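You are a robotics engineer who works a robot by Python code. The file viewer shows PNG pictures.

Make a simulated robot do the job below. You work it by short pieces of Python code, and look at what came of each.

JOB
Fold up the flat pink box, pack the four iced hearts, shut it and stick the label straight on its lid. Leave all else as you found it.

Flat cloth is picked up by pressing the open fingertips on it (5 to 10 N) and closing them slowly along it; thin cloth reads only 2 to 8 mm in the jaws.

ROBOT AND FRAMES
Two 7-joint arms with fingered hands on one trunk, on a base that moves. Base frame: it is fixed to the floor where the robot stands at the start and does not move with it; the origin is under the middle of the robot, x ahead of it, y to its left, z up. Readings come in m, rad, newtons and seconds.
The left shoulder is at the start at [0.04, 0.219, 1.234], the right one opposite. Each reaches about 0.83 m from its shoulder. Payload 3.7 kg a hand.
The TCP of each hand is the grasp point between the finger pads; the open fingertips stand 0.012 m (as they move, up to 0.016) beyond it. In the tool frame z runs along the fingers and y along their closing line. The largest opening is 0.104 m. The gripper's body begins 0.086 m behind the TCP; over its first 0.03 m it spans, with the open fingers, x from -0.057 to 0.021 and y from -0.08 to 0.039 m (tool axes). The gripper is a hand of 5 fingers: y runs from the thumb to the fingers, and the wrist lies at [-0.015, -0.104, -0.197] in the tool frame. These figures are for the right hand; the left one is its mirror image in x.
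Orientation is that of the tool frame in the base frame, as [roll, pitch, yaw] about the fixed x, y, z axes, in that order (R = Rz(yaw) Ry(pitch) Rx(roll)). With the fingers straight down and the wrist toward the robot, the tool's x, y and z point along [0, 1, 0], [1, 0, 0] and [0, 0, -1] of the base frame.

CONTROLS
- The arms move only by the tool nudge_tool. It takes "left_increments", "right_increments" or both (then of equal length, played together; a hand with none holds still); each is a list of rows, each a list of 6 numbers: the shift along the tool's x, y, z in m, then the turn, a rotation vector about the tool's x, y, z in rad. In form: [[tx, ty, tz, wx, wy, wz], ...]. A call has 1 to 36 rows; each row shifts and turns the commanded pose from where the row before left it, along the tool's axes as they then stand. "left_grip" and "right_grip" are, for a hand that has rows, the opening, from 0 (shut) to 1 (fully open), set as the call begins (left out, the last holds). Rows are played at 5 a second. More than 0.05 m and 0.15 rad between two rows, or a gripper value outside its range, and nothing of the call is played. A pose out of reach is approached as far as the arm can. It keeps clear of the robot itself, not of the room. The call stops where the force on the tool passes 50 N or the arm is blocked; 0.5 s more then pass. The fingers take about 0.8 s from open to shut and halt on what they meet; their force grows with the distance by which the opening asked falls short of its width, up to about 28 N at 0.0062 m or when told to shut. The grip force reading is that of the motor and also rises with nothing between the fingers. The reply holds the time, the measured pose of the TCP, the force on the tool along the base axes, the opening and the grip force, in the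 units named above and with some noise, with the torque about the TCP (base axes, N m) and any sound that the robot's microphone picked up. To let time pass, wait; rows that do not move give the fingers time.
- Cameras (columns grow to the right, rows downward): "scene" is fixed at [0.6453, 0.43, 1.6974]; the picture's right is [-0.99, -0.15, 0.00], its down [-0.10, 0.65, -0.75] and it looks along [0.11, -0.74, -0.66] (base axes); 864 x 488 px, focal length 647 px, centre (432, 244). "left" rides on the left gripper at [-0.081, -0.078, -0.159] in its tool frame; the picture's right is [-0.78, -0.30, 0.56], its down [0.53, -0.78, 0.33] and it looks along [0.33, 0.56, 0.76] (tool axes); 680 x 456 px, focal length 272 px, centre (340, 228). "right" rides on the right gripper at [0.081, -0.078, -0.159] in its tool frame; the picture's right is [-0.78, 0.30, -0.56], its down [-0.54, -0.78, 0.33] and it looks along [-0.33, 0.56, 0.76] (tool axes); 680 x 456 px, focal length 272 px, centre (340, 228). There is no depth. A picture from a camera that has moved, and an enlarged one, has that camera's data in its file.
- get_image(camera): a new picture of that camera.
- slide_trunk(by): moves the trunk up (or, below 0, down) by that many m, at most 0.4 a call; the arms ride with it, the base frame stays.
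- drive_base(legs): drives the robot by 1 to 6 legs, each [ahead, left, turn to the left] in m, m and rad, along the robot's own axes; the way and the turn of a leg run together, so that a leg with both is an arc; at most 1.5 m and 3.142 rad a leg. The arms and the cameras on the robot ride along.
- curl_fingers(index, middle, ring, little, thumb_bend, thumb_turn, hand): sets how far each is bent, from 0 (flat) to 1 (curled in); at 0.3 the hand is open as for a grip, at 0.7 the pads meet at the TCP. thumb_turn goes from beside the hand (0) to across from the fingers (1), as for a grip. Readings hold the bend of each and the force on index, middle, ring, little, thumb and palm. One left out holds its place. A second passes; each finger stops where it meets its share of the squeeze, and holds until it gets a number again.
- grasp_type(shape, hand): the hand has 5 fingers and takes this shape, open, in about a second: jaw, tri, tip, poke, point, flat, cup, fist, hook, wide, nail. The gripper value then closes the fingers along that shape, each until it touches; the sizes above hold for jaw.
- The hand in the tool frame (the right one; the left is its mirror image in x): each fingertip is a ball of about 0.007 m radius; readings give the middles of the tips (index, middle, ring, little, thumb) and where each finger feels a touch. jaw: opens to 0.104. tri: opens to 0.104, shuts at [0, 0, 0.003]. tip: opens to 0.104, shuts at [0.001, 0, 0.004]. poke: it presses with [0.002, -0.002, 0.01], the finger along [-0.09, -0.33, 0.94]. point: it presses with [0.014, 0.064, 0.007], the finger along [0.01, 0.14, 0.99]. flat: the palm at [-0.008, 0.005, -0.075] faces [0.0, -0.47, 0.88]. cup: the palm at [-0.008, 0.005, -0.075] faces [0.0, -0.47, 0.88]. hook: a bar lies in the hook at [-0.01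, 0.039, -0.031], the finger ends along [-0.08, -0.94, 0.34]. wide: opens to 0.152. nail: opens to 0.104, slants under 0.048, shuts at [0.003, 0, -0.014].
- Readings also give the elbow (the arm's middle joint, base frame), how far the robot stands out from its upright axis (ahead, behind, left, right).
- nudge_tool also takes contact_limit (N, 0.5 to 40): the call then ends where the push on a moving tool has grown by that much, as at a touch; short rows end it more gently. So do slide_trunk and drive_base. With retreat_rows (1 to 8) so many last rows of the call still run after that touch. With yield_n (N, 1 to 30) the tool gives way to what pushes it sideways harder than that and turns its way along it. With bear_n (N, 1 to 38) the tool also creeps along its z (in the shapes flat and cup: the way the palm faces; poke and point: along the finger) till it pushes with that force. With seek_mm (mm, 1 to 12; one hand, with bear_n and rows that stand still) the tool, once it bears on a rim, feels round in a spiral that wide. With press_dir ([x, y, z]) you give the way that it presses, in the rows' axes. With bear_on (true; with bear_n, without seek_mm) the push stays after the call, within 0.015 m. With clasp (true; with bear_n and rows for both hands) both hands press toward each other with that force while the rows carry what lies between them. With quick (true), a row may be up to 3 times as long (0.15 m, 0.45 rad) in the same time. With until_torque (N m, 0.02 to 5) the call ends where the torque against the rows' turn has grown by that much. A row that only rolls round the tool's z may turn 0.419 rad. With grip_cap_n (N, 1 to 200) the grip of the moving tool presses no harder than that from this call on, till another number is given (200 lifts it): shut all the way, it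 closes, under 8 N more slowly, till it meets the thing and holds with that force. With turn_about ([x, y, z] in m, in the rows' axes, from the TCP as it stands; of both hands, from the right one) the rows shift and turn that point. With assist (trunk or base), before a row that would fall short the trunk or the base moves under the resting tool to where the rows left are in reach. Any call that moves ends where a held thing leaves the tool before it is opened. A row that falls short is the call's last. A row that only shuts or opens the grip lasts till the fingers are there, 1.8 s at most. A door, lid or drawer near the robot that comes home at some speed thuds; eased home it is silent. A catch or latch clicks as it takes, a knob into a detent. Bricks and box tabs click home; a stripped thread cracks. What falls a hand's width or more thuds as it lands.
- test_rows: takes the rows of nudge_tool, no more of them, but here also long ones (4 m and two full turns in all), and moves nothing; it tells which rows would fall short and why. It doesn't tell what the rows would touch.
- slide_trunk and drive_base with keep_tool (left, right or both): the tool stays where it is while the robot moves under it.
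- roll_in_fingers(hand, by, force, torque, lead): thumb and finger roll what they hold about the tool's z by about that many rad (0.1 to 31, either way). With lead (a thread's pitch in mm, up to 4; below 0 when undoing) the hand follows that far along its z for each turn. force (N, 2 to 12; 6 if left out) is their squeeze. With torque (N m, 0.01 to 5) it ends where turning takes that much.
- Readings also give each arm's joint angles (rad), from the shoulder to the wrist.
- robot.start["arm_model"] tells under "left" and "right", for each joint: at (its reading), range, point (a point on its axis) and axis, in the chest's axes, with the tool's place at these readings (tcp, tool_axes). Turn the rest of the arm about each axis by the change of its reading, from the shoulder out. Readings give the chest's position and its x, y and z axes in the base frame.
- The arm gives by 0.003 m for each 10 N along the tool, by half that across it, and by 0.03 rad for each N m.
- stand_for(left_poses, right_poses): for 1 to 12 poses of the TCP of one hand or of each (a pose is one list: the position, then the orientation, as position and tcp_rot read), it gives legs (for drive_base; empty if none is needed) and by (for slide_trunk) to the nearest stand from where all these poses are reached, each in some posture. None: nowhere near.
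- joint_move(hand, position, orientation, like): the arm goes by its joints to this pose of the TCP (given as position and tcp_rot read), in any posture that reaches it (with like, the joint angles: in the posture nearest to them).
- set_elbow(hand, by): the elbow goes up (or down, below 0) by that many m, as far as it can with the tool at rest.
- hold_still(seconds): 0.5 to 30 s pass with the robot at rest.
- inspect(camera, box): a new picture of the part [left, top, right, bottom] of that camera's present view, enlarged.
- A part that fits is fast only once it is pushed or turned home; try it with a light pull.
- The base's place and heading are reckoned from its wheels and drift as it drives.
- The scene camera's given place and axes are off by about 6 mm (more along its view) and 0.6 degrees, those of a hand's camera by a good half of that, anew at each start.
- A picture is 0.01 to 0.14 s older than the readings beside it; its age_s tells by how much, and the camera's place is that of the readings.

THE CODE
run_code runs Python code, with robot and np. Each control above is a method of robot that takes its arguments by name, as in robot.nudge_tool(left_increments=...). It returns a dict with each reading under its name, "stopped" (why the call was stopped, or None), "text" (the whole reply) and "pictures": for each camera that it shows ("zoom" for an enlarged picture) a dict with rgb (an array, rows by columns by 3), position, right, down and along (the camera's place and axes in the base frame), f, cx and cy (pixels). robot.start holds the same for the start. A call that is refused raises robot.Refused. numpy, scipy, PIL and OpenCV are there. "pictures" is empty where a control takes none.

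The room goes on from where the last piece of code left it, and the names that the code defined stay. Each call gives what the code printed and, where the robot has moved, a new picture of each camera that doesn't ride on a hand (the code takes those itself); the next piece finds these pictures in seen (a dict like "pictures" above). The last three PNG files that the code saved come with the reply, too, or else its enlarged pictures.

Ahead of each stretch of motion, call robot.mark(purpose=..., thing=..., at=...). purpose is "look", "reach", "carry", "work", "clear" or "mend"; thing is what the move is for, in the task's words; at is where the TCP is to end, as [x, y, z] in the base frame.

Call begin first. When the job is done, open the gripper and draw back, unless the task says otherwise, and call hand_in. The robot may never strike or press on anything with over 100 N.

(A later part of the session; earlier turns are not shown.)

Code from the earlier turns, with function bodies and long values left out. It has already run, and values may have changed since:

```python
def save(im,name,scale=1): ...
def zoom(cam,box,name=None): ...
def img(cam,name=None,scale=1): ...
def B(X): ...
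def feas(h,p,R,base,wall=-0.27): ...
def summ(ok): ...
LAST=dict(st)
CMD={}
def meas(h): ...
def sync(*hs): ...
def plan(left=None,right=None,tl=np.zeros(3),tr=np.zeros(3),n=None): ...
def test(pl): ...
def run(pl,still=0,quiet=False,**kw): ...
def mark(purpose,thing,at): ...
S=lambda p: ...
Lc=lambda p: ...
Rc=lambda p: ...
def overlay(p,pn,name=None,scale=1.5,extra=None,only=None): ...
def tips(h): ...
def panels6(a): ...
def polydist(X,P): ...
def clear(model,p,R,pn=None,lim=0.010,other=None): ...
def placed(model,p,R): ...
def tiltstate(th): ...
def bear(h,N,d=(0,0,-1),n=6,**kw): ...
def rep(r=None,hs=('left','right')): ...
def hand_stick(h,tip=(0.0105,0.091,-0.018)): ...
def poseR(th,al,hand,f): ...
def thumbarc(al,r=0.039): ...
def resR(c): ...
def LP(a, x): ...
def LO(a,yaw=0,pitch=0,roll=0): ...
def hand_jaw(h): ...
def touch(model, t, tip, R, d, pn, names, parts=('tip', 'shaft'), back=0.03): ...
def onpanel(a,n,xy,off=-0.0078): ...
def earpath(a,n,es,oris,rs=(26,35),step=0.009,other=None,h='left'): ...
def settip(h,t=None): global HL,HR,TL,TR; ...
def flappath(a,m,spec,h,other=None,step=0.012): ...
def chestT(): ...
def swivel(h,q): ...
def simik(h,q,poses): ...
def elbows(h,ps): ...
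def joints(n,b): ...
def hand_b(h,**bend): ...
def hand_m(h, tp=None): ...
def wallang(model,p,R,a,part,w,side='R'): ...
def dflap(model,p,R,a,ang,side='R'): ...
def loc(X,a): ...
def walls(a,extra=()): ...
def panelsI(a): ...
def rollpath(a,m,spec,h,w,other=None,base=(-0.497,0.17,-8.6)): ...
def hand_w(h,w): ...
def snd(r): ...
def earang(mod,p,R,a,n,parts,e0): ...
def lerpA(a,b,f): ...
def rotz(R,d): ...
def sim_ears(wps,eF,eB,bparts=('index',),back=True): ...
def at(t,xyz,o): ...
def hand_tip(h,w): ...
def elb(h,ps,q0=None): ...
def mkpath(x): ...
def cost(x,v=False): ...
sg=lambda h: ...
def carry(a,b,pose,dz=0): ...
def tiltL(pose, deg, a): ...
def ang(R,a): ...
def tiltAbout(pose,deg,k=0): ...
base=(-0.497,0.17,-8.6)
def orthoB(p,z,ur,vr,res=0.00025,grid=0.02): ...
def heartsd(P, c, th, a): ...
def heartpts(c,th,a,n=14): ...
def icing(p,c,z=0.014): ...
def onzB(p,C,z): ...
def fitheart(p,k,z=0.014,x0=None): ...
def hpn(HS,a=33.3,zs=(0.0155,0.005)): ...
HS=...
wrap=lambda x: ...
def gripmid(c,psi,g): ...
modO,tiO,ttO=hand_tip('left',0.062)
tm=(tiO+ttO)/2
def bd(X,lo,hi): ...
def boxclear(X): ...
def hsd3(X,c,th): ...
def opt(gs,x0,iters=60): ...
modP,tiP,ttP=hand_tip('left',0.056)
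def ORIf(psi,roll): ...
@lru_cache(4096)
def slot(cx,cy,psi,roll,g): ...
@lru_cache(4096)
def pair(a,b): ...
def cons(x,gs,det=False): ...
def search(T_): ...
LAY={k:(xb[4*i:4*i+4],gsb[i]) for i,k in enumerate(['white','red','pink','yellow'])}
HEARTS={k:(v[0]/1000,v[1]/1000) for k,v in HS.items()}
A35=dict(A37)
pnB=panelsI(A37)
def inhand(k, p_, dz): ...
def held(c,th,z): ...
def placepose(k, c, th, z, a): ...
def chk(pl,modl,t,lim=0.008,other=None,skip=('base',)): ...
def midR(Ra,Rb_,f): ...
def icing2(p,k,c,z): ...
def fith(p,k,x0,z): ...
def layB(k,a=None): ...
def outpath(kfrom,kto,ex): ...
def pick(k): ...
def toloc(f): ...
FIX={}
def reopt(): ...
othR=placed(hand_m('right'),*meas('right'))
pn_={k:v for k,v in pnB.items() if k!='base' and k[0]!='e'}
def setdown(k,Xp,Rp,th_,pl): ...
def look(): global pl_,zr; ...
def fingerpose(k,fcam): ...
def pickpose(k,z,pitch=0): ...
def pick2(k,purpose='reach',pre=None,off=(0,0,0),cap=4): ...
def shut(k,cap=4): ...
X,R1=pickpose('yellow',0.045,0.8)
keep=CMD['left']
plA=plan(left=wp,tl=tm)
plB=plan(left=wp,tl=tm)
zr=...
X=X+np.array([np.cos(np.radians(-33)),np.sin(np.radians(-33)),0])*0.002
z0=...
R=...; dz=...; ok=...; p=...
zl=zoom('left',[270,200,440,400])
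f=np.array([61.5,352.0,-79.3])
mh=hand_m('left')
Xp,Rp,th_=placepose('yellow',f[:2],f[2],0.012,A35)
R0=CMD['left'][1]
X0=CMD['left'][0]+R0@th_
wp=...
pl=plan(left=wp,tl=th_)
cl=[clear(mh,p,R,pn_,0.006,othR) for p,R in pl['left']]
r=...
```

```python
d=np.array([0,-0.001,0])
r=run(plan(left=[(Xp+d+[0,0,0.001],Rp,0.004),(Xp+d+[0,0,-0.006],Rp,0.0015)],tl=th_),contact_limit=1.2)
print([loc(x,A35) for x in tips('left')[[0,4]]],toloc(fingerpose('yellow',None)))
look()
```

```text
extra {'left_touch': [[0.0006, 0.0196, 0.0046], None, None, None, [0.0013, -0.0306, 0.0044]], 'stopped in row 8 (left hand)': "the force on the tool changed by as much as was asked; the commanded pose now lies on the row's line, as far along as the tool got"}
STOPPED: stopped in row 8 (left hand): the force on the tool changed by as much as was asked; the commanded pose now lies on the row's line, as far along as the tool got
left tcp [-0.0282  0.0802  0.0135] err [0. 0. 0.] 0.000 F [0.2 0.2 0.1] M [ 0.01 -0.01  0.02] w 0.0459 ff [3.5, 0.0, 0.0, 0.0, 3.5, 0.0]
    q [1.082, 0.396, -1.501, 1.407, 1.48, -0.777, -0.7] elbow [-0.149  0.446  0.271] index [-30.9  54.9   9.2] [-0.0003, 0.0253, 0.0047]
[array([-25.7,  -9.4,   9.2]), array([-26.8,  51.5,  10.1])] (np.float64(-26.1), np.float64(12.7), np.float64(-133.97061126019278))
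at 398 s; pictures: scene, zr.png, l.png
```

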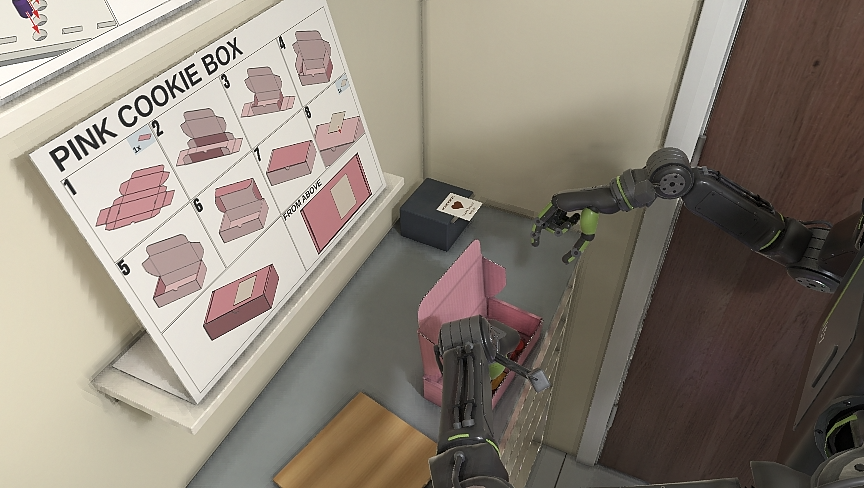

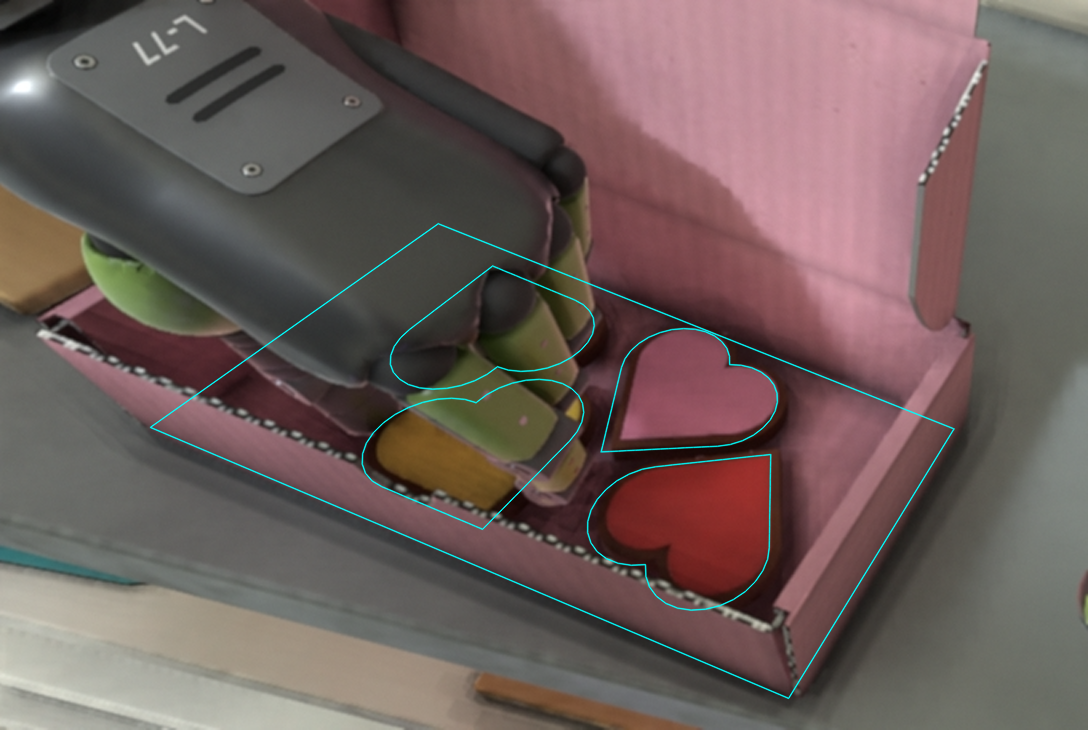

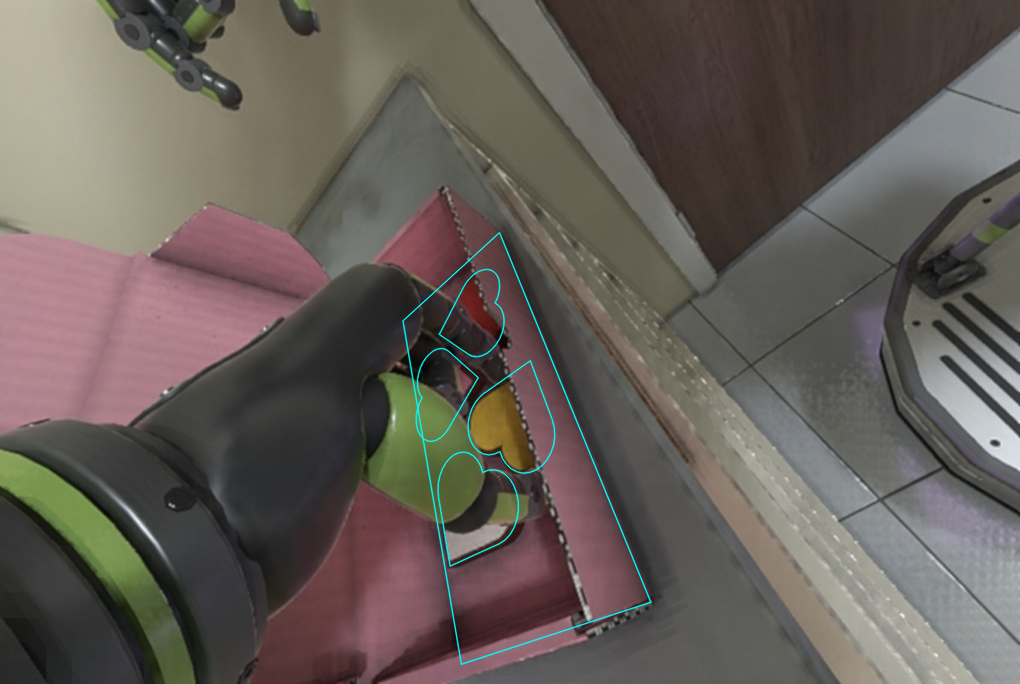

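```python
mW,tiW,ttW=hand_w('left',0.103);mW2,_,_=hand_w('left',0.128);tmW=(tiW+ttW)/2
print({k:np.round(v[-1]*1000,1) for k,v in mW.items()})
def seesaw(s,a,Bw=90,Fw=88):
    # tuck resting on the front wall's top edge at distance s from its crease
    H=np.array([50.5+50.5*np.cos(np.radians(Bw)),49.7]);E=np.array([-50.5-50.5*np.cos(np.radians(Fw)),50.5]);D=np.linalg.norm(E-H)
    ct=(D*D-99.5**2-s*s)/(2*99.5*s);tau=np.degrees(np.arccos(np.clip(ct,-1,1)));phi=np.degrees(np.arcsin(s*np.sin(np.radians(tau))/D))
    b=dict(a);b.update(B=Bw,F=Fw,lid=180-Bw-phi,tuck=tau,dL=90,dR=90);return b,phi,tau
states=[]
for l in (-5,10,25,45,65,88): b=dict(A35);b.update(lid=l,B=90);states.append(b)
for s in (3.3,4,6,10,16,25,35,45): states.append(seesaw(s,A35)[0])
for s in (6,10,16,25): states.append(seesaw(s,A35,Fw=90.5)[0])
PS=[{k:v for k,v in panelsI(b).items() if k in('lid','tuck','dL')} for b in states]
pnW={k:v for k,v in pnB.items() if k in('F','B','oL','sL')}
for o in [(0,0,-25),(0,0,-32),(-4,0,-30),(0,0,-40)]:
  for y,z in [(96,22),(99,22),(99,27)]:
    R=LO(A35,*o);p=LP(A35,(-0.5,y,z))-R@tmW;X=placed(mW,p,R)
    dm={n:min((polydist(X[:,:3],P[n])-X[:,3]).min() for P in PS)*1000 for n in('lid','tuck','dL')}
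    print(o,y,z,{k:round(v,1) for k,v in dm.items()},[tuple(int(c) for c in loc(p+R@mW[k][-1,:3],A35)) for k in('index','middle','ring','thumb')],clear(mW,p,R,pnW,0.004),summ(feas('left',p,R,base)))
```

```text
{'palm': array([  31.2,  -45. , -127. ,   22. ]), 'wrist': array([  15., -104., -197.,   58.]), 'cam': array([ -20.,  -75., -155.,   12.]), 'index': array([-6. , 58.5,  3. ,  7. ]), 'middle': array([11. , 58.5,  4. ,  7. ]), 'ring': array([28. , 55.5,  1. ,  7. ]), 'little': array([ 44. ,  49.7, -16. ,   7. ]), 'thumb': array([ -0. , -59.5,   3. ,   7.5])}
(0, 0, -25) 96 22 {'lid': np.float64(-3.3), 'tuck': np.float64(0.4), 'dL': np.float64(-3.0)} [(58, 93, 23), (58, 108, 15), (55, 124, 10), (-59, 98, 20)] index-B:-9 index-oL:-8 index-sL:-8 thumb-F:-7 thumb-oL:-7 thumb-sL:-4 middle-oL:-1 middle-B:1 [  -5, 125] 0.76 [  30, 105] 0.19 
(0, 0, -25) 99 22 {'lid': np.float64(-0.4), 'tuck': np.float64(3.2), 'dL': np.float64(-0.5)} [(58, 96, 23), (58, 111, 15), (55, 127, 10), (-59, 101, 20)] index-oL:-9 index-B:-8 index-sL:-8 thumb-oL:-5 thumb-F:-5 thumb-sL:-1 middle-oL:1 middle-B:3 [  -5, 125] 0.76 [  25, 105] 0.20 
(0, 0, -25) 99 27 {'lid': np.float64(-2.0), 'tuck': np.float64(2.0), 'dL': np.float64(-1.3)} [(58, 96, 28), (58, 111, 20), (55, 127, 15), (-59, 101, 25)] index-B:-8 index-oL:-8 index-sL:-6 thumb-F:-5 thumb-oL:-5 thumb-sL:-3 middle-oL:1 middle-B:3 [  -5, 125] 0.75 [  25, 110] 0.21 
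(0, 0, -32) 96 22 {'lid': np.float64(-0.0), 'tuck': np.float64(1.0), 'dL': np.float64(-0.7)} [(58, 93, 23), (58, 107, 13), (55, 123, 7), (-59, 98, 20)] index-oL:-9 index-B:-8 index-sL:-7 thumb-F:-6 thumb-oL:-6 middle-oL:-1 thumb-sL:-1 middle-B:1 ring-table:2 [  -5, 125] 0.78 [   0,  95] 0.26 
(0, 0, -32) 99 22 {'lid': np.float64(2.9), 'tuck': np.float64(3.6), 'dL': np.float64(1.6)} [(58, 96, 23), (58, 110, 13), (55, 126, 7), (-59, 101, 20)] index-oL:-8 index-B:-6 index-sL:-5 thumb-F:-4 thumb-oL:-4 middle-oL:0 thumb-sL:2 ring-table:2 middle-B:2 [  -5, 125] 0.78 [   0,  95] 0.27 
(0, 0, -32) 99 27 {'lid': np.float64(0.6), 'tuck': np.float64(2.2), 'dL': np.float64(1.0)} [(58, 96, 28), (58, 110, 18), (55, 126, 12), (-59, 101, 25)] index-oL:-8 index-B:-6 index-sL:-5 thumb-F:-4 thumb-oL:-4 thumb-sL:0 middle-oL:0 middle-B:2 [  -5, 125] 0.77 [   0,  95] 0.27 
(-4, 0, -30) 96 22 {'lid': np.float64(-4.3), 'tuck': np.float64(4.4), 'dL': np.float64(-3.9)} [(58, 89, 23), (59, 103, 14), (57, 119, 8), (-59, 102, 20)] index-B:-10 index-oL:-7 index-sL:-7 thumb-oL:-4 thumb-F:-4 middle-oL:-0 middle-B:1 thumb-sL:1 ring-table:3 [  -5, 125] 0.80 [   5, 105] 0.34 
(-4, 0, -30) 99 22 {'lid': np.float64(-1.5), 'tuck': np.float64(7.1), 'dL': np.float64(-1.5)} [(58, 92, 23), (59, 106, 14), (57, 122, 8), (-59, 105, 20)] index-oL:-9 index-B:-8 index-sL:-7 thumb-oL:-2 thumb-F:-2 middle-oL:-1 middle-B:1 ring-table:3 thumb-sL:4 [  -5, 125] 0.80 [   5, 105] 0.35 
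(-4, 0, -30) 99 27 {'lid': np.float64(-3.4), 'tuck': np.float64(5.6), 'dL': np.float64(-2.4)} [(58, 92, 28), (59, 106, 19), (57, 122, 13), (-59, 105, 25)] index-B:-8 index-oL:-7 index-sL:-6 thumb-F:-2 thumb-oL:-2 middle-oL:-1 middle-B:1 thumb-sL:2 [  -5, 125] 0.79 [   5, 105] 0.35 
(0, 0, -40) 96 22 {'lid': np.float64(3.5), 'tuck': np.float64(0.9), 'dL': np.float64(1.5)} [(58, 93, 23), (58, 106, 12), (55, 121, 3), (-59, 98, 20)] index-oL:-9 index-B:-6 thumb-F:-5 thumb-oL:-5 index-sL:-4 ring-table:-2 middle-oL:-1 middle-B:0 little-table:1 thumb-sL:3 [  -5, 120] 0.82 [   0, 125] 0.41 
(0, 0, -40) 99 22 {'lid': np.float64(5.7), 'tuck': np.float64(3.5), 'dL': np.float64(3.4)} [(58, 96, 23), (58, 109, 12), (55, 124, 3), (-59, 101, 20)] index-oL:-7 index-B:-5 thumb-oL:-4 thumb-F:-3 ring-table:-2 index-sL:-1 middle-oL:-0 little-table:1 middle-B:2 little-board:4 [  -5, 120] 0.82 [   0, 125] 0.41 
(0, 0, -40) 99 27 {'lid': np.float64(3.5), 'tuck': np.float64(2.1), 'dL': np.float64(2.5)} [(58, 96, 28), (58, 109, 17), (55, 124, 8), (-59, 101, 25)] index-oL:-7 index-B:-5 thumb-F:-4 thumb-oL:-4 index-sL:-3 middle-oL:-0 middle-B:2 ring-table:3 thumb-sL:3 [  -5, 120] 0.80 [   0, 125] 0.41
at 398 s; pictures: none, as the robot has not moved
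```

```python
modH,tiH,ttH=hand_tip('left',0.055);tmH=(tiH+ttH)/2
for o in [(0,0.5,-15),(0,0.5,-22),(0,0.5,-30),(0,0.5,-40)]:
  for y in (105,106.5,108):
    R=LO(A35,*o);p=LP(A35,(0,y,60))-R@tmH;X=placed(modH,p,R)
    dm={n:round(min((polydist(X[:,:3],P[n])-X[:,3]).min() for P in PS)*1000,1) for n in('lid','tuck','dL')}
    print(o,y,dm,summ(feas('left',p,R,base)))
R=LO(A35,0,0.5,-25);holdL=(LP(A35,(0,106.5,60))-R@tmH,R);oHL=placed(modH,*holdL)
modT,tiT,ttT=hand_tip('right',0.080);print(tiT,ttT,np.round(modT['thumb'][-6:]*1000,1))
def ontuck(b,d,y,R,mdl=None,t=None):
    mdl=mdl or modT;t=ttT if t is None else t
    pn=panelsI(b);M=pn['_']['tuck'];tip=(M@np.array([y/1000,d/1000,-0.0008,1]))[:3]
    return touch(mdl,t,tip,R,M[:3,2],pn,('tuck',),parts=('thumb',),back=0.05)-M[:3,2]*0.0008,pn
for o in [(0,25,0),(10,28,15),(0,28,25)]:
  R=LO(A35,*o);print(o)
  sts=[]
  for l in (-5,15,35,55,75): b=dict(A35);b.update(lid=l,B=88,tuck=3);sts.append((b,5))
  for s in (8,9,11,14,20,28,36,45): sts.append((seesaw(s,A35,86,86)[0],30))
  for b,y in sts:
    tp,pn=ontuck(b,30,y,R);p=tp-R@ttT;pn={k:v for k,v in pn.items() if k in('lid','tuck','F','oL','oR','dL','dR')}
    print('  phi %.0f tau %.0f'%(180-b['B']-b['lid'],b['tuck']),loc(tp,A35),clear(modT,p,R,pn,0.010,oHL),summ(feas('right',p,R,base)))
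```

```text
(0, 0.5, -15) 105 {'lid': np.float64(0.0), 'tuck': np.float64(6.3), 'dL': np.float64(-1.5)} [   0, 125] 0.67 [  50, 125] 0.29 
(0, 0.5, -15) 106.5 {'lid': np.float64(1.5), 'tuck': np.float64(7.7), 'dL': np.float64(-0.0)} [   0, 125] 0.67 [  50, 125] 0.29 
(0, 0.5, -15) 108 {'lid': np.float64(3.0), 'tuck': np.float64(9.2), 'dL': np.float64(1.5)} [   0, 125] 0.66 [  50, 125] 0.29 
(0, 0.5, -22) 105 {'lid': np.float64(-0.2), 'tuck': np.float64(7.8), 'dL': np.float64(-1.7)} [  -5, 125] 0.67 [  35, 125] 0.26 
(0, 0.5, -22) 106.5 {'lid': np.float64(1.3), 'tuck': np.float64(9.1), 'dL': np.float64(-0.2)} [  -5, 125] 0.66 [  35, 125] 0.26 
(0, 0.5, -22) 108 {'lid': np.float64(2.8), 'tuck': np.float64(10.5), 'dL': np.float64(1.3)} [  -5, 125] 0.66 [  30, 125] 0.26 
(0, 0.5, -30) 105 {'lid': np.float64(-0.6), 'tuck': np.float64(8.8), 'dL': np.float64(-2.1)} [  -5, 125] 0.68 [  10, 110] 0.29 
(0, 0.5, -30) 106.5 {'lid': np.float64(0.9), 'tuck': np.float64(9.8), 'dL': np.float64(-0.6)} [  -5, 125] 0.68 [  10, 110] 0.29 
(0, 0.5, -30) 108 {'lid': np.float64(2.4), 'tuck': np.float64(10.9), 'dL': np.float64(0.9)} [  -5, 125] 0.68 [   5, 110] 0.29 
(0, 0.5, -40) 105 {'lid': np.float64(-1.0), 'tuck': np.float64(8.8), 'dL': np.float64(-2.6)} [ -10, 120] 0.72 [  -5,  95] 0.42 
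(0, 0.5, -40) 106.5 {'lid': np.float64(0.5), 'tuck': np.float64(9.8), 'dL': np.float64(-1.1)} [ -10, 120] 0.72 [  -5,  95] 0.42 
(0, 0.5, -40) 108 {'lid': np.float64(2.0), 'tuck': np.float64(10.9), 'dL': np.float64(0.4)} [ -10, 120] 0.71 [  -5,  95] 0.43 
[0.0005 0.0466 0.0032] [ 0.     -0.0476  0.003 ] [[  0.  -49.3 -18.    9.5]
 [  0.  -49.9 -12.7   9. ]
 [  0.  -49.3  -7.5   8.5]
 [  0.  -48.4  -2.2   8. ]
 [  0.  -47.9   6.    6.5]
 [  0.  -48.1   3.    7.5]]
(0, 25, 0)
  phi 97 tau 3 [ 88.5   5.  176.8] thumb-tuck:0 [   0, 125] 0.76 [   0, 125] 0.26 
  phi 77 tau 3 [ 36.1   5.  179.6] thumb-tuck:1 [   0, 125] 0.70 [   5, 125] 0.23 
  phi 57 tau 3 [-11.8   5.  163. ] thumb-tuck:1 [   5, 125] 0.55 [   5, 125] 0.17 
  phi 37 tau 3 [-46.7   5.  134.3] thumb-tuck:1 [  10, 125] 0.46 [  10, 125] 0.18 
  phi 17 tau 3 [-69.6   5.   95.8] thumb-tuck:0 [  15, 125] 0.45 [  15,  40] 0.22 
  phi 0 tau 0 [-75.5  30.   60.2] thumb-tuck:0 [  15, 125] 0.56 [  15,  50] 0.31 
  phi 2 tau 19 [-77.2  30.   53.4] thumb-tuck:0 [  15, 125] 0.57 [  15,  55] 0.32 
  phi 4 tau 41 [-75.6  30.   46.6] thumb-tuck:0 [  15, 125] 0.59 [  15,  55] 0.33 
  phi 6 tau 55 [-72.5  30.   44.3] thumb-tuck:1 [  15, 125] 0.60 [  15,  55] 0.32 
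  phi 10 tau 70 [-67.8  30.   46. ] thumb-tuck:0 thumb-F:6 [  15, 125] 0.61 [  15,  55] 0.32 
  phi 15 tau 80 [-64.  30.  52.] thumb-tuck:1 thumb-F:2 [  15, 125] 0.61 [  15,  50] 0.30 
  phi 19 tau 86 [-60.9  30.   59.1] thumb-tuck:1 thumb-F:2 [  15, 125] 0.60 [  15,  50] 0.29 
  phi 25 tau 92 [-57.5  30.   67.3] thumb-tuck:1 thumb-F:8 [  15, 125] 0.59 [  15,  45] 0.28 
(10, 28, 15)
  phi 97 tau 3 [ 88.5   5.  176.8] thumb-tuck:0 [ -10, 125] 0.88       -          
  phi 77 tau 3 [ 36.1   5.  179.6] thumb-tuck:0 [ -10, 125] 0.65       -          
  phi 57 tau 3 [-11.4   5.  163.3] thumb-tuck:1 [   0, 125] 0.49       -          
  phi 37 tau 3 [-46.7   5.  134.3] thumb-tuck:1 [   5, 125] 0.40       -          
  phi 17 tau 3 [-69.6   5.   95.8] thumb-tuck:0 [   5, 125] 0.40       -          
  phi 0 tau 0 [-75.5  30.   60.2] thumb-tuck:1 [  10, 125] 0.49       -          
  phi 2 tau 19 [-77.2  30.   53.4] thumb-tuck:0 [  10, 125] 0.50       -          
  phi 4 tau 41 [-75.6  30.   46.6] thumb-tuck:0 [  10, 125] 0.53       -          
  phi 6 tau 55 [-72.5  30.   44.3] thumb-tuck:1 [  10, 125] 0.54       -          
  phi 10 tau 70 [-67.8  30.   46. ] thumb-tuck:0 thumb-F:6 [  10, 125] 0.55       -          
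  phi 15 tau 80 [-64.  30.  52.] thumb-tuck:1 thumb-F:2 [  10, 125] 0.55       -          
  phi 19 tau 86 [-60.9  30.   59.1] thumb-tuck:1 thumb-F:2 [  10, 125] 0.54       -          
  phi 25 tau 92 [-57.5  30.   67.3] thumb-tuck:1 thumb-F:8 [  10, 125] 0.53       -          
(0, 28, 25)
  phi 97 tau 3 [ 89.5   5.  176.7] thumb-tuck:0 [ -10, 125] 0.85       -          
  phi 77 tau 3 [ 37.6   5.  180. ] thumb-tuck:0 [  -5, 125] 0.63       -          
  phi 57 tau 3 [-10.6   5.  163.9] thumb-tuck:1 [   5, 125] 0.46       -          
  phi 37 tau 3 [-47.    5.  133.9] thumb-tuck:0 [   5, 125] 0.38       -          
  phi 17 tau 3 [-69.6   5.   95.8] thumb-tuck:1 [   5, 125] 0.39       -          
  phi 0 tau 0 [-75.5  30.   59.7] thumb-tuck:0 [  10, 125] 0.49 [  15,  70] 0.14 
  phi 2 tau 19 [-77.2  30.   53.4] thumb-tuck:1 [  10, 125] 0.50 [  10,  75] 0.15 
  phi 4 tau 41 [-75.6  30.   46.6] thumb-tuck:1 [  10, 125] 0.52 [  10,  80] 0.16 
  phi 6 tau 55 [-72.5  30.   44.3] thumb-tuck:1 [  10, 125] 0.54 [  10,  80] 0.16 
  phi 10 tau 70 [-67.8  30.   46. ] thumb-tuck:0 thumb-F:6 [  10, 125] 0.55 [  15,  80] 0.15 
  phi 15 tau 80 [-64.  30.  52.] thumb-tuck:1 thumb-F:2 ring-lid:10 ring-tuck:10 [  10, 125] 0.54 [  15,  70] 0.13 
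  phi 19 tau 86 [-60.9  30.   59.1] thumb-tuck:1 thumb-F:2 ring-lid:9 ring-tuck:9 [  10, 125] 0.53 [  20,  65] 0.11 
  phi 25 tau 92 [-57.5  30.   67.3] thumb-tuck:1 thumb-F:8 ring-lid:9 ring-tuck:9 little-lid:10 little-tuck:10 [  10, 125] 0.52 [  35,  50] 0.09
at 398 s; pictures: none, as the robot has not moved
```

```python
WT=0.062
modT,tiT,ttT=hand_tip('right',WT);oT=(4,32,12);RT_=LO(A35,*oT)
R=LO(A35,0,0.5,-17);holdL=(LP(A35,(0,106,60))-R@tmH,R);oHL=placed(modH,*holdL)
sts=[]
for l in (-5,15,35,55,75): b=dict(A35);b.update(lid=l,B=88,tuck=3);sts.append((b,0))
for s in (8,11,14,20,28,36,45): sts.append((seesaw(s,A35,86,86)[0],30))
for b,y in sts:
    tp,pn=ontuck(b,30,y,RT_);p=tp-RT_@ttT;pn={k:v for k,v in pn.items() if k in('lid','tuck','F','oL','oR','dL','dR')}
    print('  phi %.0f tau %.0f'%(180-b['B']-b['lid'],b['tuck']),loc(tp,A35),clear(modT,p,RT_,pn,0.03 if b['lid']<0 else 0.012,oHL),summ(feas('right',p,RT_,base)))
sync('right')
Rw=[(LP(A35,(45,-160,180)),LO(A35,6,22,22),0.035),(LP(A35,(98,-100,186)),LO(A35,5,29,15),0.035),(LP(A35,(102,-40,182)),RT_,0.03),(LP(A35,(98,0,178)),RT_,0.02)]
p,R=CMD['left'];X0=p+R@tmH-R[:,1]*0.005
keep=CMD['left'];CMD['left']=(X0-R@tmH+[0,0,0.0005],R)
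Lw=[(X0+[0.002,0,0.02],R,0.010),(LP(A35,(-24,30,70)),R,0.025),(LP(A35,(-42,90,84)),LO(A35,-65,0,0),0.03),(LP(A35,(-35,128,84)),LO(A35,-35,0,-10),0.03),(LP(A35,(-4,122,76)),LO(A35,-3,0.5,-17),0.03),(LP(A35,(0,108,66)),holdL[1],0.012)]
pl=plan(left=Lw,right=Rw,tl=tmH,tr=ttT);st0=CMD['left'];CMD['left']=keep
for (pL,RL),(pR,RR) in zip(pl['left'],pl['right']):
    print(loc(pL+RL@tmH,A35),clear(modH,pL,RL,pn_,0.007,placed(modT,pR,RR)),'|R',loc(pR+RR@ttT,A35),clear(modT,pR,RR,pn_,0.02))
for h in pl:
    q,E,Wr=elb(h,pl[h]);print(np.round(q,2)[::4],E[:,1].min(),Wr[:,1].min())
r=test(pl)
```

```text
phi 97 tau 3 [ 93.5   0.  176.5] thumb-tuck:0 [  -5, 125] 0.82       -          
  phi 77 tau 3 [ 40.5   0.  180.9] thumb-tuck:1 [   0, 125] 0.60       -          
  phi 57 tau 3 [ -9.   -0.  165.1] thumb-tuck:1 [   5, 125] 0.44       -          
  phi 37 tau 3 [-47.   -0.  133.9] thumb-tuck:0 [  10, 125] 0.36       -          
  phi 17 tau 3 [-69.7  -0.   95.3] thumb-tuck:0 [  10, 125] 0.37 [  10,  65] 0.13 
  phi 0 tau 0 [-75.5  30.   59.7] thumb-tuck:0 [  10, 125] 0.49 [  10,  85] 0.27 
  phi 4 tau 41 [-75.6  30.   46.6] thumb-tuck:0 [  10, 125] 0.52 [  10,  85] 0.30 
  phi 6 tau 55 [-72.5  30.   44.3] thumb-tuck:0 thumb-F:10 [  10, 125] 0.54 [  10,  85] 0.30 
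  phi 10 tau 70 [-68.2  30.   46.3] thumb-tuck:1 thumb-F:6 [  10, 125] 0.54 [  10,  85] 0.28 
  phi 15 tau 80 [-64.  30.  52.] thumb-tuck:0 thumb-F:1 [  10, 125] 0.54 [  10,  85] 0.26 
  phi 19 tau 86 [-60.9  30.   59.1] thumb-tuck:0 thumb-F:2 [  10, 125] 0.53 [  10,  80] 0.24 
  phi 25 tau 92 [-57.5  30.   67.3] thumb-tuck:0 thumb-F:8 [  10, 125] 0.52 [  10,  75] 0.22 
[-26.3  21.4  10.6] thumb-table:2 index-table:3 |R [ -59.7 -183.4  126.6] 
[-25.3  21.5  20. ]  |R [ -43.1 -179.7  135.1] 
[-24.4  21.6  29.4]  |R [ -26.6 -176.   143.5] 
[-24.1  26.1  51.5]  |R [ -10.  -172.3  152. ] 
[-25.   33.5  70.8]  |R [   6.5 -168.6  160.4] 
[-30.2  50.7  74.8]  |R [  23.1 -164.9  168.8] 
[-35.4  67.9  78.8]  |R [  39.7 -161.2  177.3] 
[-40.5  85.1  82.8]  |R [  53.5 -150.4  181. ] 
[-40.9  96.   84. ] little-dL:2 |R [  66.  -136.2  182.4] 
[-39.3 104.5  84. ]  |R [  78.5 -122.1  183.8] 
[-37.8 113.   84. ]  |R [  91.  -107.9  185.2] thumb-tuck:20
[-36.2 121.4  84. ]  |R [ 98.5 -92.9 185.5] thumb-tuck:15
[-33.5 127.7  83.6]  |R [ 99.6 -76.7 184.4] thumb-tuck:10
[-26.9 126.4  81.9] index-dL:3 |R [100.6 -60.5 183.4] thumb-tuck:10
[-20.2 125.1  80.2] index-dL:5 |R [101.7 -44.4 182.3] thumb-tuck:10
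[-13.6 123.9  78.5]  |R [101.2 -32.2 181.2] thumb-tuck:9
[ -6.9 122.6  76.8]  |R [100.1 -21.4 180.1] thumb-tuck:8
[ -2.6 117.   72.4]  |R [ 99.1 -10.7 179.1] thumb-tuck:6
[ -0. 108.  66.] index-dL:2 thumb-oL:6 thumb-sL:6 index-oL:6 index-sL:6 |R [ 98.   0. 178.] thumb-tuck:5
[[ 1.08  0.41 -1.5   1.4   1.49 -0.78 -0.72]
 [ 1.17  0.48 -1.47  1.54  1.5  -0.86 -0.6 ]
 [ 1.16  0.71 -1.47  1.81  1.21 -0.83  0.08]
 [ 1.07  0.81 -1.39  1.88  0.98 -0.86  0.64]
 [ 0.95  0.74 -1.29  1.9   0.61 -1.03  1.25]] 0.44821805209465115 0.19265364901116525
[[ 0.13  0.64 -0.05  2.04  0.87 -1.09  0.41]
 [ 0.35  0.55 -0.15  1.93  0.71 -1.1   0.45]
 [ 0.52  0.42 -0.26  1.82  0.48 -1.07  0.49]
 [ 0.58  0.24 -0.38  1.74  0.16 -1.03  0.56]
 [ 0.58  0.11 -0.46  1.71 -0.05 -1.03  0.62]] -0.24706294749790497 -0.2054443236701874
rows 18 TEST: every row is in reach
left fingertips at the last pose, as now bent (base frame): [[0.718, -0.168, 0.887], [0.7, -0.133, 0.941], [0.706, -0.116, 0.943], [0.71, -0.104, 0.945], [0.662, -0.143, 0.887]]
right fingertips at the last pose, as now bent (base frame): [[0.795, -0.317, 1.035], [0.738, -0.311, 1.058], [0.726, -0.325, 1.06], [0.717, -0.334, 1.062], [0.75, -0.294, 1.006]]
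at 398 s; pictures: scene
```

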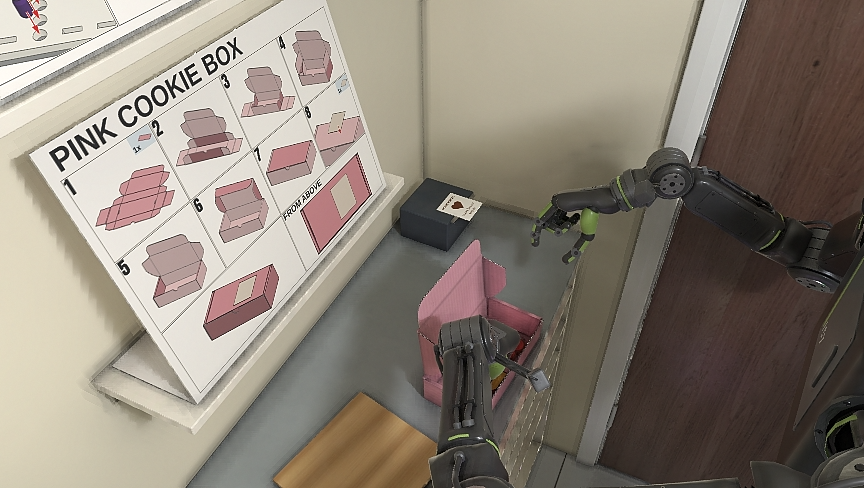

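```python
CMD['left']=st0
Lw=[(X0+[0.002,0,0.02],R,0.010),(LP(A35,(-25,30,70)),R,0.025),(LP(A35,(-48,88,84)),LO(A35,-65,0,0),0.03),(LP(A35,(-40,134,84)),LO(A35,-35,0,-10),0.03),(LP(A35,(-6,126,76)),LO(A35,-3,0.5,-17),0.03),(LP(A35,(-2,110,66)),holdL[1],0.012)]
pl=plan(left=Lw,right=Rw,tl=tmH,tr=ttT);CMD['left']=keep
cl=[clear(modH,p,R_,pn_,0.005) for p,R_ in pl['left']];print(cl)
mark('clear','yellow iced heart',st0[0])
r=run({'left':[keep,keep,(0.5*(keep[0]+st0[0]),keep[1]),st0]},left_grip=0.055/0.104,quiet=True)
if not r.get('stopped'):
    mark('reach','the lid (right hand) and the left wall of the box (left hand)',pl['right'][-1][0])
    r=run(pl,right_grip=WT/0.104)
    print([loc(x,A35) for x in tips('left')[[0,4]]],[loc(x,A35) for x in tips('right')[[0,4]]])
pl_=img('left');pr_=img('right');overlay(Lc(pl_),panels6(A35),'l.png',1.5);overlay(Rc(pr_),panels6(A35),'r.png',1.5)
zs=zoom('scene',[395,225,565,435]);overlay(S(zs),hpn({k:layB(k) for k in LAY},zs=(0.0085,)),'zs.png',1.4)
```

```text
['thumb-table:2 index-table:3', '', '', '', '', '', '', '', '', '', '', '', '', '', '', '', '', '', 'index-dL:4']
left tcp [0.0064 0.1717 0.0699] err [-2.   0.3  0.8] 0.006 F [0.5 0.1 1.1] M [ 0.04 -0.02 -0.01] w 0.0557 ff [0.0, 0.0, 0.0, 0.1, 0.1, 0.0]
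    q [0.887, 0.67, -1.257, 1.892, 0.49, -1.114, 1.374] elbow [-0.196  0.532  0.256] index [ 39.6 166.1  66.9] [-0.0005, 0.0336, 0.0037]
right tcp [0.1242 0.0421 0.201 ] err [0.4 0.1 0.5] 0.003 F [ 0.2 -0.4  0.5] M [ 0.01 -0.02 -0.03] w 0.0611 ff [0.0, 0.0, 0.0, 0.0, 0.1, 0.1]
    q [0.667, 0.194, -0.648, 1.7, -0.066, -1.059, 0.84] elbow [-0.292 -0.129  0.181] index [158.9  36.8 217.1] [0.0002, 0.0383, 0.0046]
[array([ 30.1, 109.9,  66.9]), array([-39.1, 110. ,  67. ])] [array([164.8,  -3.3, 217.1]), array([ 97.9,  -0.1, 178.6])]
at 405 s; pictures: scene, l.png, r.png, zs.png
```

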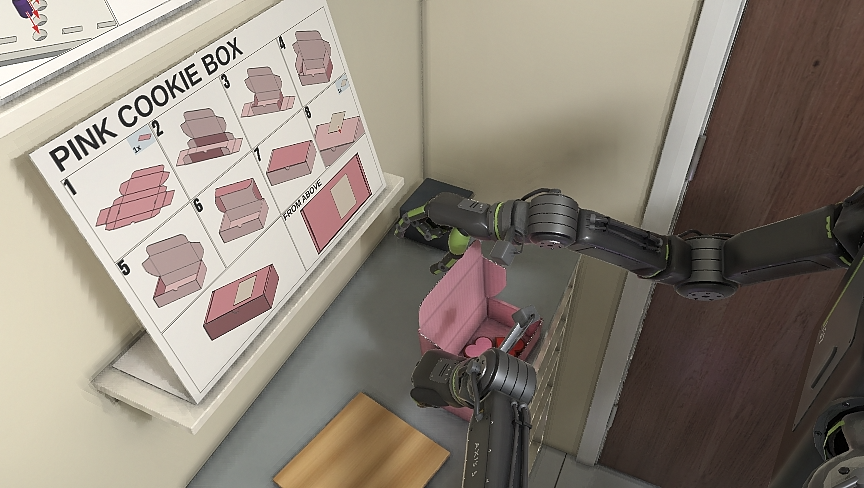

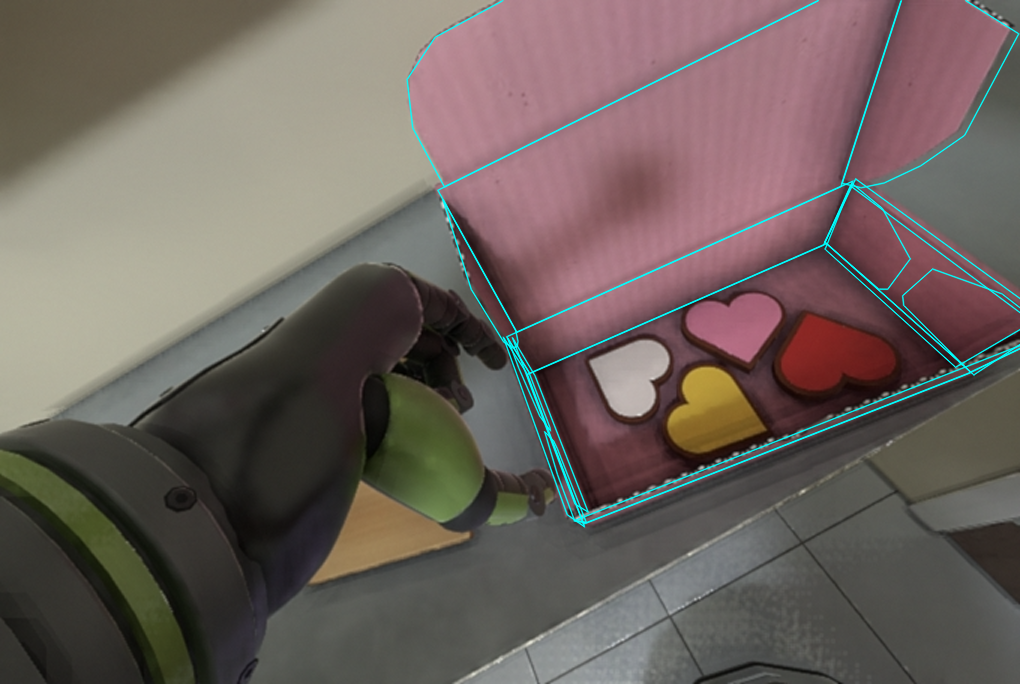

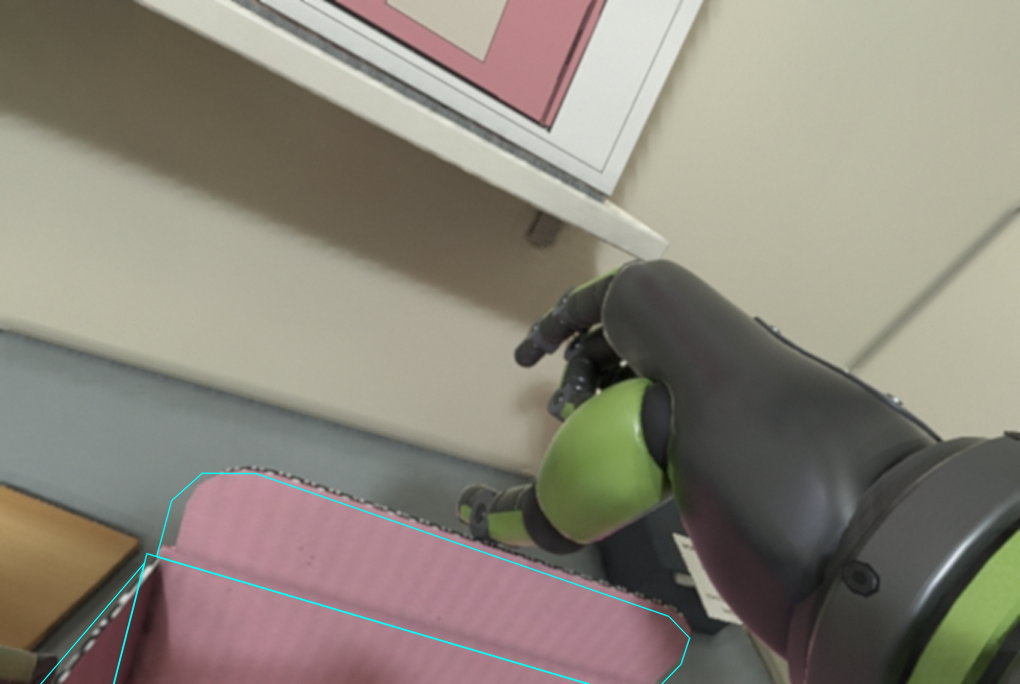

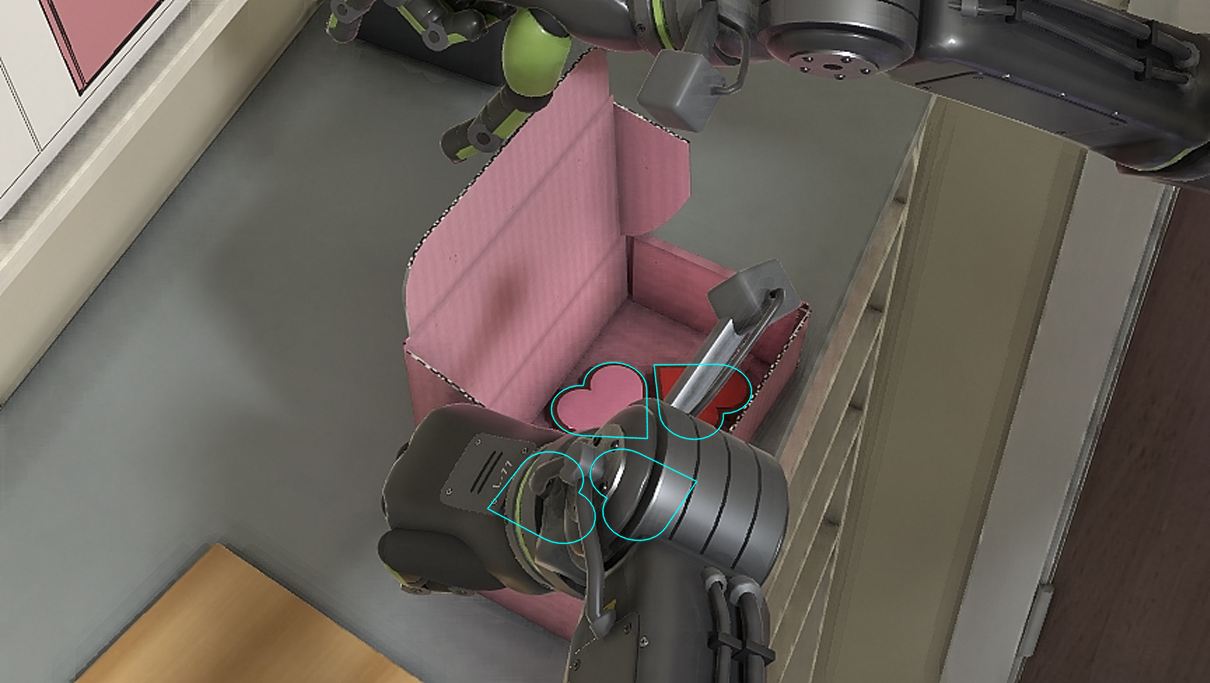

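```python
zPack=zoom('left',[360,170,620,340]);save(zPack['rgb'],'zp.png',1.3)
zl=zoom('left',[290,190,430,370]);print(loc(B(zl['position']),A35))
sp={'spine':np.array([LP(A35,x) for x in [(-49,99.7,51.3),(49,99.7,51.3),(49,106.3,51.3),(-49,106.3,51.3)]])}
overlay(Lc(zl),sp,'zl.png',2,extra=tips('left')[[0,4]])
for k in LAY: print(k,np.round(toloc(fith(Lc(zPack),k,layB(k),0.0095)[0]),1) if fith(Lc(zPack),k,layB(k),0.0095)[0] is not None else None)
```

```text
[-83.3  79.3 244. ]
white [21.2 49.9 44.1]
red [-11.8 -55.3 -11.8]
pink [  13.6  -21.6 -195.9]
yellow [ -27.1   11.5 -139.3]
at 405 s; pictures: zp.png, zl.png
```

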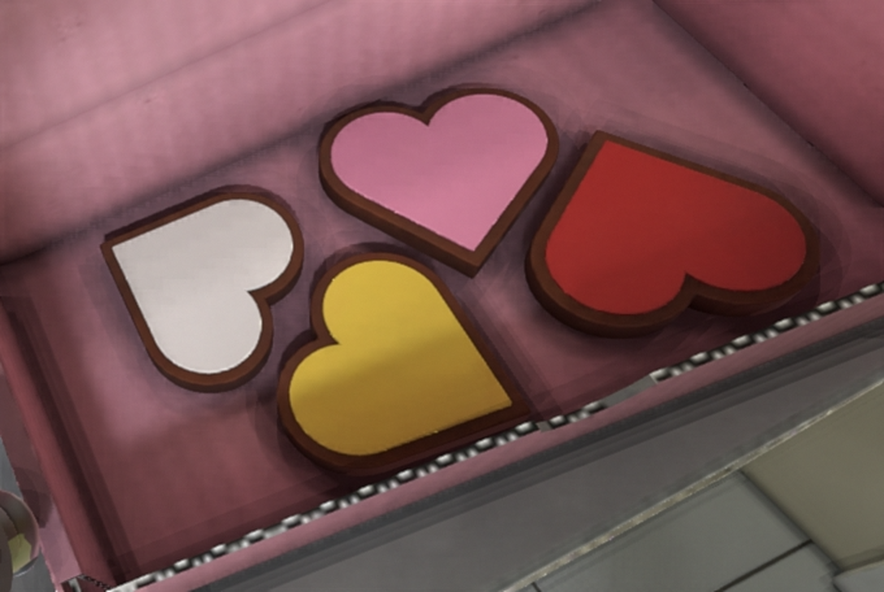

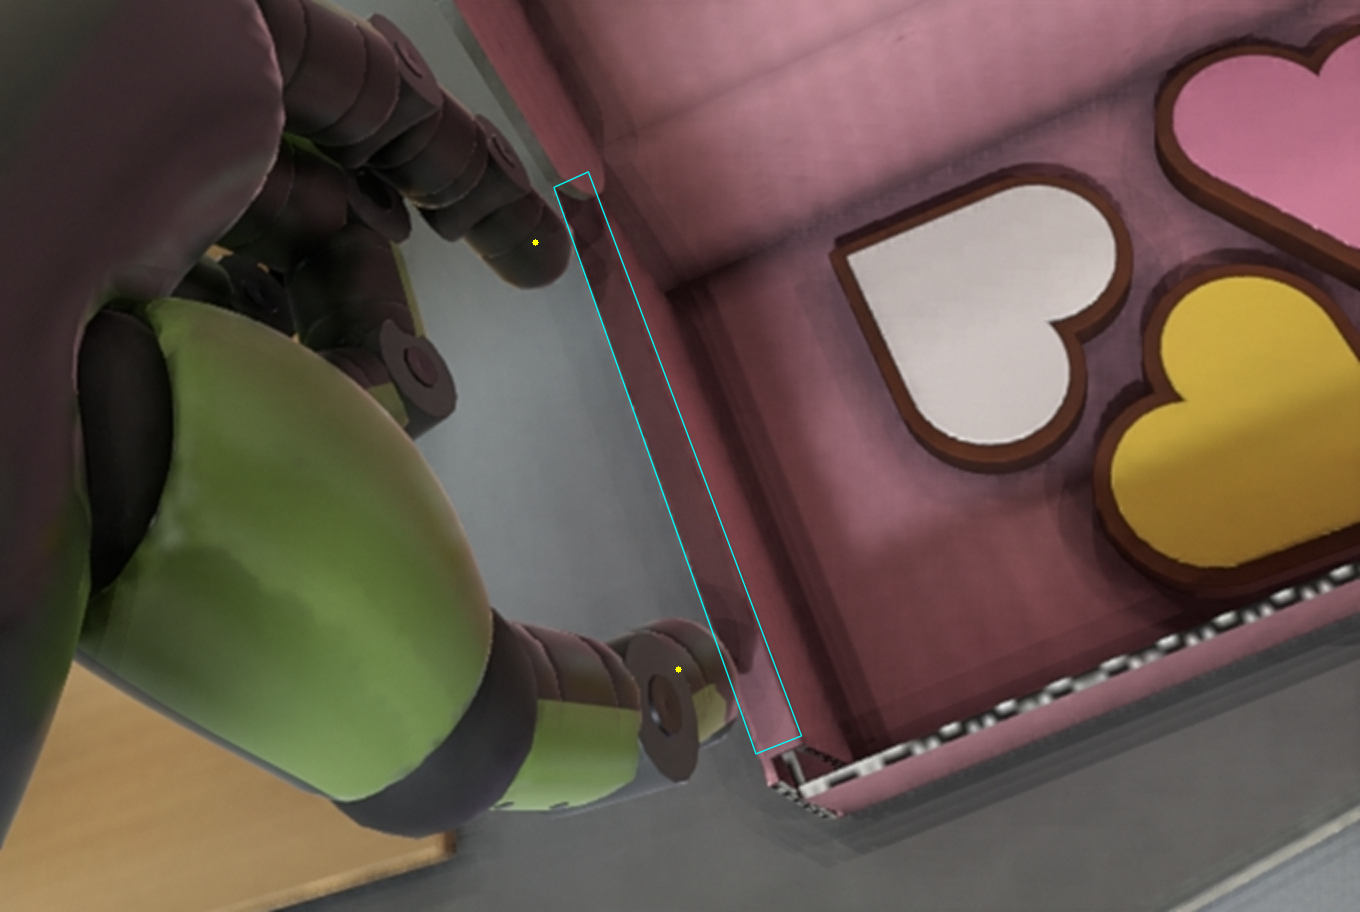

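```python
tp=tips('left')[[0,4]];p,R=CMD['left'];d=LP(A35,(-2,106,61.5))-tp.mean(0)
mark('work','the pink box (hold its left wall down)',p+d)
r=run({'left':[(p,R),(p+d*[0.8,0.8,0.5],R),(p+d,R)]})
print([loc(x,A35) for x in tips('left')[[0,4]]])
r=bear('left',14,n=7)
print([loc(x,A35) for x in tips('left')[[0,4]]])
zl=zoom('left',[290,190,430,370]);overlay(Lc(zl),sp,'zl.png',2,extra=tips('left')[[0,4]])
```

```text
left tcp [0.0077 0.165  0.0631] err [-2.8 -2.2 -0.5] 0.006 F [ 0.5 -0.5  0.6] M [-0.02 -0.01  0.01] w 0.0557 ff [0.0, 0.0, 0.0, 0.1, 0.0, 0.0]
    q [0.881, 0.649, -1.26, 1.868, 0.478, -1.107, 1.374] elbow [-0.196  0.524  0.251] index [ 40.9 159.4  60.1] [-0.0005, 0.0336, 0.0037]
[array([ 32.2, 103.4,  60.1]), array([-37. , 103.5,  60.2])]
{'left_mean force': [-0.22, 2.66, 12.69], 'left_still pressing with': 14, 'left_touch': [None, None, None, None, [0.0001, -0.0405, 0.0114]], 'right_mean force': [-0.03, -0.15, -0.29]}
left tcp [0.0082 0.1652 0.0622] err [0. 0. 0.] 0.000 F [-0.6  1.8 16.6] M [ 0.04  0.67 -0.11] w 0.0583 ff [0.0, 0.0, 0.0, 0.0, 16.3, 0.1]
    q [0.878, 0.648, -1.257, 1.852, 0.489, -1.089, 1.363] elbow [-0.194  0.525  0.25 ] index [ 42.8 159.5  58.8] [-0.0003, 0.035, 0.0038]
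[0.48, 0.93, 0.95, 0.96, 0.46, 1.0] [-0.0003, 0.035, 0.0038] [[0.0428 0.1595 0.0588]
 [0.0069 0.1882 0.1034]
 [0.0055 0.207  0.1065]]
[array([ 34. , 103.7,  58.8]), array([-36.6, 103.7,  59.5])]
at 408 s; pictures: scene, zl.png
```

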